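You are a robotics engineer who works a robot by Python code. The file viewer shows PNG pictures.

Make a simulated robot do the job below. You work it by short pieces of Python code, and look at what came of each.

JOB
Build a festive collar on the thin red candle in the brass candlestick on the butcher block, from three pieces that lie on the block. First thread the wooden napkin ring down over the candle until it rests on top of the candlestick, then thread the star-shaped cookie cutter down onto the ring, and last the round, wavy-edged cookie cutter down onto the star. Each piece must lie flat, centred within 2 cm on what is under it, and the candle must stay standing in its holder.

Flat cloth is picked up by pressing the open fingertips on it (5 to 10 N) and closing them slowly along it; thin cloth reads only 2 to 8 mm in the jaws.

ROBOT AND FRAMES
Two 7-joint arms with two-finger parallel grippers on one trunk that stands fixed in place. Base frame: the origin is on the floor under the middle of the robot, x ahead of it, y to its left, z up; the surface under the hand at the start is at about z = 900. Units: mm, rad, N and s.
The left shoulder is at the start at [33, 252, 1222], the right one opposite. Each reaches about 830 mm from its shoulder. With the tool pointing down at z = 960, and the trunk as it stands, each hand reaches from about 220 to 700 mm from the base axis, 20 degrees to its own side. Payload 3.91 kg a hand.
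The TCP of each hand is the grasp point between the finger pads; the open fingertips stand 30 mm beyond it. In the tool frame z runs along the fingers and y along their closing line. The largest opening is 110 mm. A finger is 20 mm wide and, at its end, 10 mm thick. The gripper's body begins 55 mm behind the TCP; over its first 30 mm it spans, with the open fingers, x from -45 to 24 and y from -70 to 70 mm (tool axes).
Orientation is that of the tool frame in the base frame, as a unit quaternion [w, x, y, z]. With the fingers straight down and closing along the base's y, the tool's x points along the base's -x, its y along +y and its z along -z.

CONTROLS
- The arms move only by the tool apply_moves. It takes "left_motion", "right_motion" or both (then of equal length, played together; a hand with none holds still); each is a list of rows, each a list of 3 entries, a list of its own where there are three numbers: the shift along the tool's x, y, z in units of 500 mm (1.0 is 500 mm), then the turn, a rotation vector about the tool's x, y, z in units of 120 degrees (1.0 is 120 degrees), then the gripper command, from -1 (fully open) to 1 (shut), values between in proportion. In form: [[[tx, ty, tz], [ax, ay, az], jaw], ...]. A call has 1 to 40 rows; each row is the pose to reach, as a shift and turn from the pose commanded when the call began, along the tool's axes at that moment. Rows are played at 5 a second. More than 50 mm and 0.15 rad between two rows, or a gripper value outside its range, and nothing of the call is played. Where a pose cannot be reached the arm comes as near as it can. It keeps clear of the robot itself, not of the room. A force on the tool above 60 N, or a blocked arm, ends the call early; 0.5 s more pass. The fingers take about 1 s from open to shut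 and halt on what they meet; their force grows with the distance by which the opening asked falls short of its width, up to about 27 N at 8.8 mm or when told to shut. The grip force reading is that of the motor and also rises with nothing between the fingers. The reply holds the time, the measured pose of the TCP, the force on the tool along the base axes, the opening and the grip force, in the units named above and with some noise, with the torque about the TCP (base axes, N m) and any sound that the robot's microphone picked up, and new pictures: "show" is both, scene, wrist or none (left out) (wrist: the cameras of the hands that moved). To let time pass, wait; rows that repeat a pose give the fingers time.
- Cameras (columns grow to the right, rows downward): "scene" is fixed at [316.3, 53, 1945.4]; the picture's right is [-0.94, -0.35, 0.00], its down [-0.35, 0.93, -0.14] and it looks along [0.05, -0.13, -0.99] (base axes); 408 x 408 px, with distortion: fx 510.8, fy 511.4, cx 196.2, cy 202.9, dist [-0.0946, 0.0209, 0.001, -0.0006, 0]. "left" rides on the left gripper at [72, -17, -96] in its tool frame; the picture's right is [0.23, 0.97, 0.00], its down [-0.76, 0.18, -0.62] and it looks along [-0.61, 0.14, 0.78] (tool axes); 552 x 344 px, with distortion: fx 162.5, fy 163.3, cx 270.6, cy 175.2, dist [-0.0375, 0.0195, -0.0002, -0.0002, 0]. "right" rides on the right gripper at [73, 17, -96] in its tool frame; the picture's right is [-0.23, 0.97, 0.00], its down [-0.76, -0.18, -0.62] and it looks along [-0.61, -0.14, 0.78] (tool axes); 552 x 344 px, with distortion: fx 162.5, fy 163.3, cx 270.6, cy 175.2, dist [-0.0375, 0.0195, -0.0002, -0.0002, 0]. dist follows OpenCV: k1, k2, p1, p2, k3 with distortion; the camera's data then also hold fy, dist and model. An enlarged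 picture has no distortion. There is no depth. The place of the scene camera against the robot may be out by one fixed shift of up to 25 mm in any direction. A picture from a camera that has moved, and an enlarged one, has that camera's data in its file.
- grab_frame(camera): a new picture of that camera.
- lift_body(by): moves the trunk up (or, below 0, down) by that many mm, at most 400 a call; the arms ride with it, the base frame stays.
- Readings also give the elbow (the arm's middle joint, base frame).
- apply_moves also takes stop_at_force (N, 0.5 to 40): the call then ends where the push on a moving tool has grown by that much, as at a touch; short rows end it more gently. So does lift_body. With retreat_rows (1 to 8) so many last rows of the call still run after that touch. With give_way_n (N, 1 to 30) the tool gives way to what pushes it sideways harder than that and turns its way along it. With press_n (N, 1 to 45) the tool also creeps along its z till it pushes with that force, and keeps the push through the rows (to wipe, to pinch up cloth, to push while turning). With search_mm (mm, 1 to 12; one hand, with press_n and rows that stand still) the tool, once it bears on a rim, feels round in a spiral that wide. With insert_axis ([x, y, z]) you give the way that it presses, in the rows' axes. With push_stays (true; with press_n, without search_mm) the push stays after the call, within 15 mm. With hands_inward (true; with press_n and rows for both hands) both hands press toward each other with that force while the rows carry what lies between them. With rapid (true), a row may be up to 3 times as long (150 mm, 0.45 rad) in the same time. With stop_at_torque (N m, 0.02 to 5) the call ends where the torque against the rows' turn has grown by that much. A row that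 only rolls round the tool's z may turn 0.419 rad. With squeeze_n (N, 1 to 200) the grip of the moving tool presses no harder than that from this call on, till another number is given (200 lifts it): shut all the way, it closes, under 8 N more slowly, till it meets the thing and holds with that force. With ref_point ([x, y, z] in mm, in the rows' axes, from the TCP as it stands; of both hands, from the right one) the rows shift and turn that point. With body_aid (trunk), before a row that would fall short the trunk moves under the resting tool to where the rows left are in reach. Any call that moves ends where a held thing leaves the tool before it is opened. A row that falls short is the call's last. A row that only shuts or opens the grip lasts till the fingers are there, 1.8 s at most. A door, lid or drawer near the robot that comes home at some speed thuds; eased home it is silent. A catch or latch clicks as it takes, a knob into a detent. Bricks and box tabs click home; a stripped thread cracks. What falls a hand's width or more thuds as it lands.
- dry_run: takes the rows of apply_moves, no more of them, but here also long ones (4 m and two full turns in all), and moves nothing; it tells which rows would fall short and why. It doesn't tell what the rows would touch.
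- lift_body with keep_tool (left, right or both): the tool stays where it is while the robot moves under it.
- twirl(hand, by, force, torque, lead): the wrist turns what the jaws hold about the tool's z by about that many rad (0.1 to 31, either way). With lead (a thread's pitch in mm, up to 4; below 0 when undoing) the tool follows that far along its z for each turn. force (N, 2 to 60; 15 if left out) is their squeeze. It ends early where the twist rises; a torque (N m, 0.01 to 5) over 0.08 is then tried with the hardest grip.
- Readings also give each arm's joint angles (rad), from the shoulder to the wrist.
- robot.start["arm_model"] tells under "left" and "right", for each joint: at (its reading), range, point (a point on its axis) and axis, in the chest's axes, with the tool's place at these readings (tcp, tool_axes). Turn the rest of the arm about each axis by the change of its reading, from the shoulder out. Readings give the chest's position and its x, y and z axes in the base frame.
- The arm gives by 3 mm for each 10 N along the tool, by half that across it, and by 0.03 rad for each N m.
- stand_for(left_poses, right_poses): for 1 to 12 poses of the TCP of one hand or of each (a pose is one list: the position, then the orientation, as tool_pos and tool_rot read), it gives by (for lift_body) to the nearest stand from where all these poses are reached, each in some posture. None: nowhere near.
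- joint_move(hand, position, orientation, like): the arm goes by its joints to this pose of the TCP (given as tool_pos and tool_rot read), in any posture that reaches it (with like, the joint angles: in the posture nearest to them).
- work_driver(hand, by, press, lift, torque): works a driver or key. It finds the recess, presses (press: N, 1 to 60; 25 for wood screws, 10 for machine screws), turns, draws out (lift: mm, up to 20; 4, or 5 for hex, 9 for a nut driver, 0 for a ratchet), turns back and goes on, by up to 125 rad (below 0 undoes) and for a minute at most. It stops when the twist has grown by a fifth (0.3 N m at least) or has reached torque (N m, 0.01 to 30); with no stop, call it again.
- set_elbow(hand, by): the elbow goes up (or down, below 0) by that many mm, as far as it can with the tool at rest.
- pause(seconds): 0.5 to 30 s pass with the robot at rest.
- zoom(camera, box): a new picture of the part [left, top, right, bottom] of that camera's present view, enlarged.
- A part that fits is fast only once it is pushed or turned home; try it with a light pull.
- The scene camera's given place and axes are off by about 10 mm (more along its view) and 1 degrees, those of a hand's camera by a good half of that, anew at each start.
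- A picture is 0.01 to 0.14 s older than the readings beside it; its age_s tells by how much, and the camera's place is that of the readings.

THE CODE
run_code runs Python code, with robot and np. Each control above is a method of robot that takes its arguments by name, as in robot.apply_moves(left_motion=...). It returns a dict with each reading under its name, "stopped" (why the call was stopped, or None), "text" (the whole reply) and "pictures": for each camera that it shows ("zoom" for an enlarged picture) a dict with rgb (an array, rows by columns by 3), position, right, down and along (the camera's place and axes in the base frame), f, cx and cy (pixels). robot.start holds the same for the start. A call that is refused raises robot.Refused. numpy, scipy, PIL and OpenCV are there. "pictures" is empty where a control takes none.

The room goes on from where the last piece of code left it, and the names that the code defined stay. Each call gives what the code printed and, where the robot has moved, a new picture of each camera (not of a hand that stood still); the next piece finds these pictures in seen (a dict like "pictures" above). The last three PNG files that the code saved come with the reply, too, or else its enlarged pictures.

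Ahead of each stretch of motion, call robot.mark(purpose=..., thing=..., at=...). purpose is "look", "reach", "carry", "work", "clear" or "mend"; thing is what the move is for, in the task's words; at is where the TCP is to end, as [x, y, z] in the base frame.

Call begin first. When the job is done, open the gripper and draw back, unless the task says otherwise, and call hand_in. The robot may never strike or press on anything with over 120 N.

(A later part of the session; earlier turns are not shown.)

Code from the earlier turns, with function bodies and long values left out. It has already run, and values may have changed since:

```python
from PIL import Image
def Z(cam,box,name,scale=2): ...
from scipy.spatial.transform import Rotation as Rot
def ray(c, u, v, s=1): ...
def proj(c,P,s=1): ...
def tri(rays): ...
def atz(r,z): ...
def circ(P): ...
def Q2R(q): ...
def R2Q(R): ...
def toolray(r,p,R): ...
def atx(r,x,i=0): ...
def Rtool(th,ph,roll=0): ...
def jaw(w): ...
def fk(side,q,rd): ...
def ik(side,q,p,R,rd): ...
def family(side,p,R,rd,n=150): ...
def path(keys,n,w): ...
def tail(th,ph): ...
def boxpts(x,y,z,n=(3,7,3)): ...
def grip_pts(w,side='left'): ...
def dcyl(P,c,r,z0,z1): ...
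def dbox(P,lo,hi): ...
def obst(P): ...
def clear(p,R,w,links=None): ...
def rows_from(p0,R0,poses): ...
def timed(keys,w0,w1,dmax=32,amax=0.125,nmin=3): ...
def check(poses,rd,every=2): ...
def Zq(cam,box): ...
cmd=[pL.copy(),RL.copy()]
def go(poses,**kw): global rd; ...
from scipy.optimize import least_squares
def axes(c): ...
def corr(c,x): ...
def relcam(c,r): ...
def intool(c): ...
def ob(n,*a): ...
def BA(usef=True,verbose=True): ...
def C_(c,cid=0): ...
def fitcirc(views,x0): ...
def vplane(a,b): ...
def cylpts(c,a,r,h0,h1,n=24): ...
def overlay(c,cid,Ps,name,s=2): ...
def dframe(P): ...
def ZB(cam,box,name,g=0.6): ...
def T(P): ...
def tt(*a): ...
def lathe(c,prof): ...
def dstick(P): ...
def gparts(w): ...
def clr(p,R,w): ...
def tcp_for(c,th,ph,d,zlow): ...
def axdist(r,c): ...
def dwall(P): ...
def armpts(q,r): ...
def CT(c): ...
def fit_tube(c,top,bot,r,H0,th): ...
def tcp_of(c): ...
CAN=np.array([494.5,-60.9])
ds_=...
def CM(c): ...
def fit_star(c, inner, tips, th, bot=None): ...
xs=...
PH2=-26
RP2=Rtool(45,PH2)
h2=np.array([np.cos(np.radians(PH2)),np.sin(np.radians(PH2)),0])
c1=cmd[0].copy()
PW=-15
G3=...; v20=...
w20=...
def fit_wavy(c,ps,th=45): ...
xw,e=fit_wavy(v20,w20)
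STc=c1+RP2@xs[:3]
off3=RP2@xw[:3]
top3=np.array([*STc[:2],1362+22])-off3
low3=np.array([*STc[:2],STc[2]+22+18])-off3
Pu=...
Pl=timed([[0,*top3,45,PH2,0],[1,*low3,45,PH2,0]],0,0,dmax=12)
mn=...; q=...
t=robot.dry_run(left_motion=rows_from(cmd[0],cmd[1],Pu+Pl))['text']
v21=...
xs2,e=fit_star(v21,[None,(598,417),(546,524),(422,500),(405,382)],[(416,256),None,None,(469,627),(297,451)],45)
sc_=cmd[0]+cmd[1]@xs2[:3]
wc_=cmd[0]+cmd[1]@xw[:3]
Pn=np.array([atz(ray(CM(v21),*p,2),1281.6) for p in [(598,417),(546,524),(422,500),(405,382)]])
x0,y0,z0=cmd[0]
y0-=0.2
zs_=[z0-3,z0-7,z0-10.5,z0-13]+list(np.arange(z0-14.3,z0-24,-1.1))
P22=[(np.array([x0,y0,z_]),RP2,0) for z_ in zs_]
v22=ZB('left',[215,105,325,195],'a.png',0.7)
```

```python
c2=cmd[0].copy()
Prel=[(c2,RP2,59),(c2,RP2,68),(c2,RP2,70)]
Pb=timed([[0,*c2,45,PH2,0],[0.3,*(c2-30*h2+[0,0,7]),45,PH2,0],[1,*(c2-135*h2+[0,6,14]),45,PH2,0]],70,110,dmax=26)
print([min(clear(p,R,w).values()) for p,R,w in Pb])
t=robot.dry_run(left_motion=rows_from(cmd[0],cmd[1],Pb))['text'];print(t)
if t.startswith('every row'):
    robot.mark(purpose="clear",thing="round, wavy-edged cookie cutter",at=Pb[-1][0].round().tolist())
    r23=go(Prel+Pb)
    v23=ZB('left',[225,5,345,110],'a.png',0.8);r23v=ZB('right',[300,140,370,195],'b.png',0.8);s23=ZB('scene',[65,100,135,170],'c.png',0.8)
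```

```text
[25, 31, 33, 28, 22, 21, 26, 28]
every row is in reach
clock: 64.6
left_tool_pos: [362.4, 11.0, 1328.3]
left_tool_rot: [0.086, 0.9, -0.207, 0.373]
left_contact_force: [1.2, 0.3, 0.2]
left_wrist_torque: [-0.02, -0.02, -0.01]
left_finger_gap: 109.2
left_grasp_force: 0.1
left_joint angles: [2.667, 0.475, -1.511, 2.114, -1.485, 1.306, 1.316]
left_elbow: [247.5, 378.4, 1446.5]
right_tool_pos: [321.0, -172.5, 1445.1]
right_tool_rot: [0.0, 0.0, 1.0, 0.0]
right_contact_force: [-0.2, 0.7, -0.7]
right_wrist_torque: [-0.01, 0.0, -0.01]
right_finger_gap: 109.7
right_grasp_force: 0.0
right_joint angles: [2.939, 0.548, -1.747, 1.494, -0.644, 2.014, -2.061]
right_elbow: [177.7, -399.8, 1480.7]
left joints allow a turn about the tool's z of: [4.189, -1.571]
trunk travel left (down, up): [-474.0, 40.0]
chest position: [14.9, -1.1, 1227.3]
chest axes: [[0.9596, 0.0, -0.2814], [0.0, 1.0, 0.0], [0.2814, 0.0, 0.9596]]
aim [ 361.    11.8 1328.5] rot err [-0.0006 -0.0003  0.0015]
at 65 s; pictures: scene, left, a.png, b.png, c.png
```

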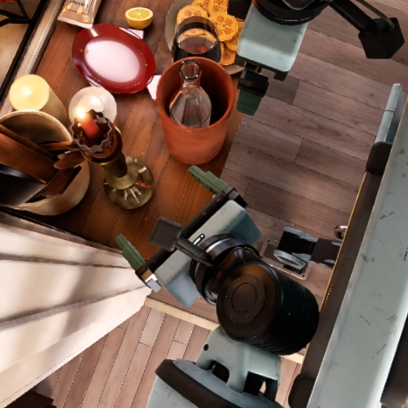

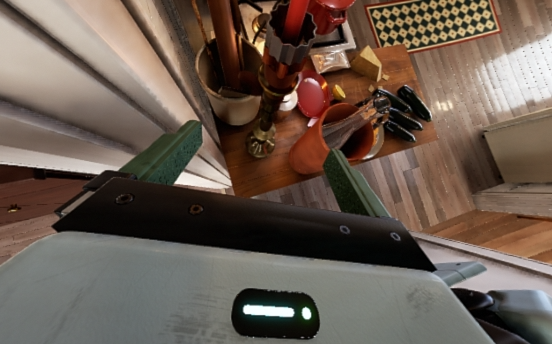

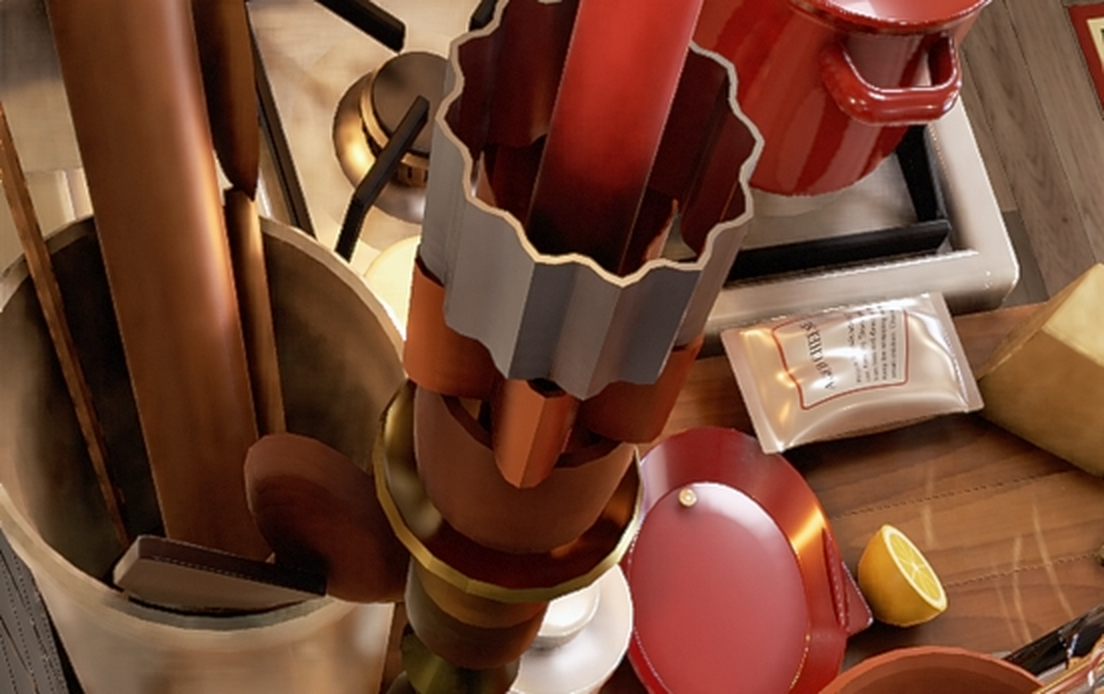

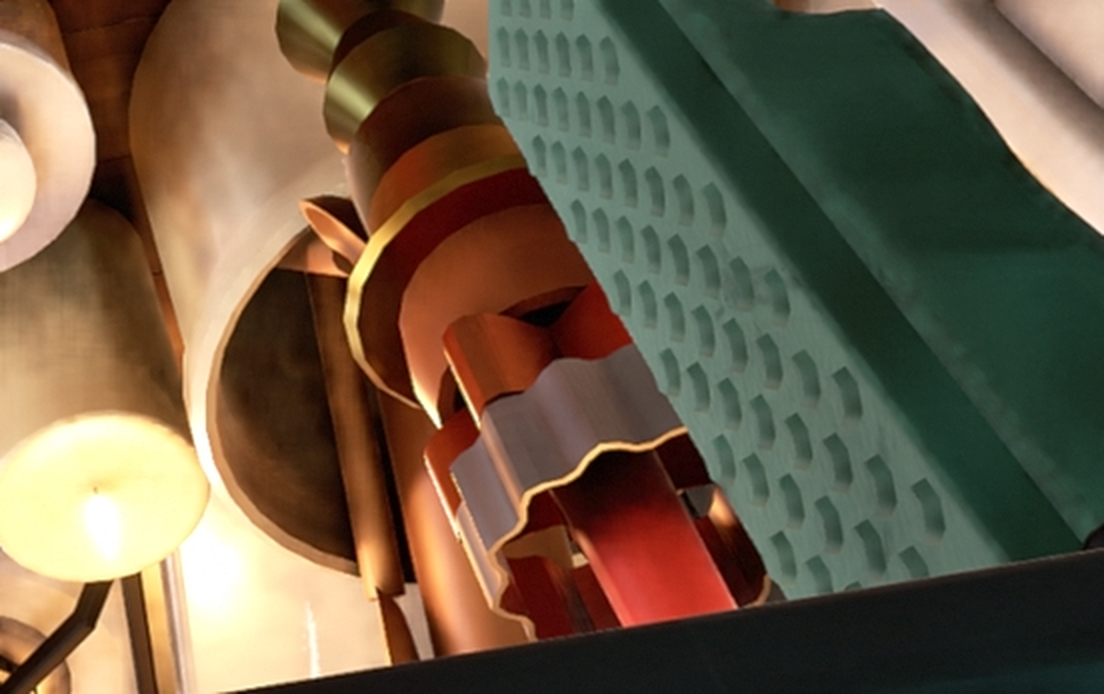

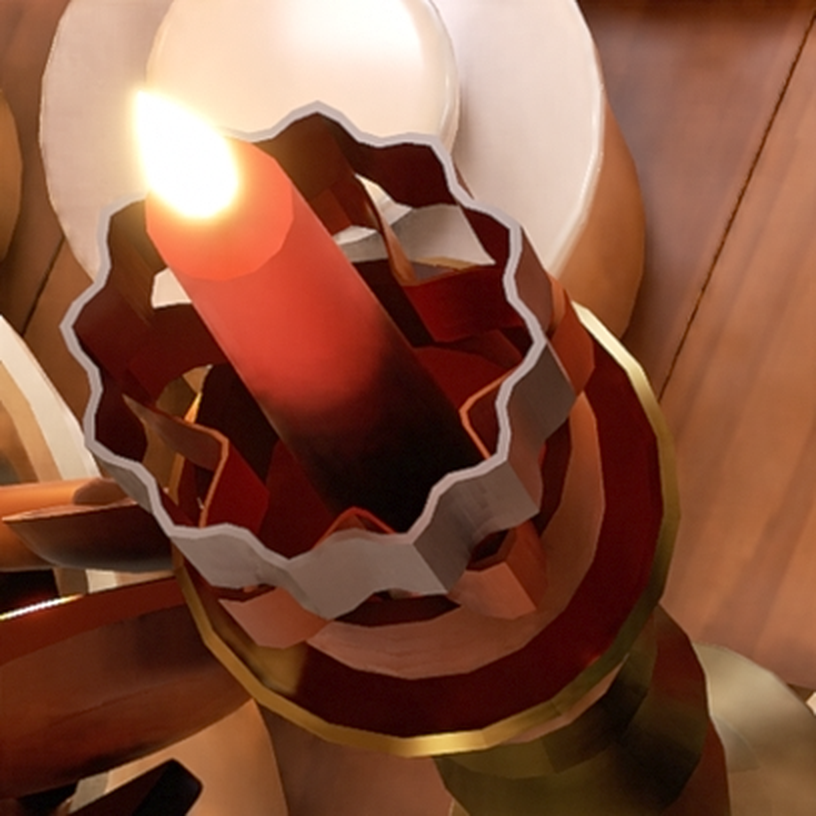

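```python
print('dish',circ([atz(ray(C_(s23,2),*p,2),1229) for p in ds_]))
print('ring',circ([atz(ray(C_(s23,2),*p,2),1238) for p in [(597,430),(605,500),(595,560),(560,620),(500,662),(430,677),(360,665)]]))
print('star',circ([atz(ray(C_(s23,2),*p,2),1281.5) for p in [(402,283),(463,410),(355,511),(223,440)]]))
print('wavy',circ([atz(ray(C_(s23,2),*p,2),1303) for p in [(318,106),(436,140),(515,226),(540,340),(503,456),(412,537),(291,562),(172,528),(92,443),(68,327),(106,213)]]))
a=robot.start['pictures']['scene']['rgb'];b=robot.grab_frame(camera='scene')['pictures']['scene']['rgb']
Image.fromarray(np.hstack([a[:290,:260],b[:290,:260]])).resize((1040,580),Image.LANCZOS).save('a.png')
```

```text
dish (array([496. , -62.4]), np.float64(31.0), np.float64(0.5))
ring (array([493.4, -61.5]), np.float64(21.5), np.float64(0.4))
star (array([496.2, -62.4]), np.float64(14.1), np.float64(0.1))
wavy (array([496.1, -62.9]), np.float64(25.7), np.float64(0.2))
at 65 s; pictures: a.png
```

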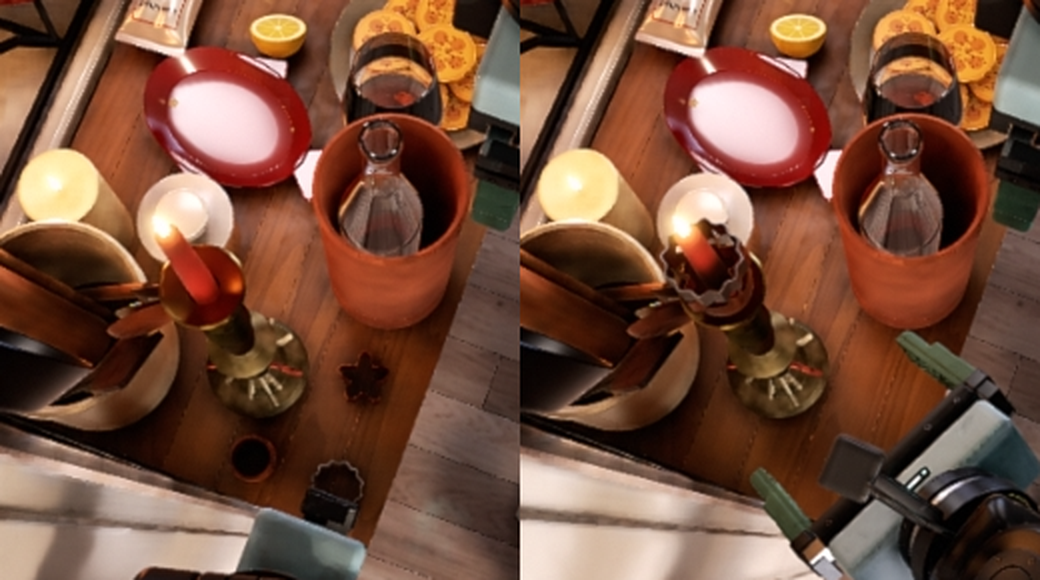

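Request:
hand_in()

```text
Handed in.
```

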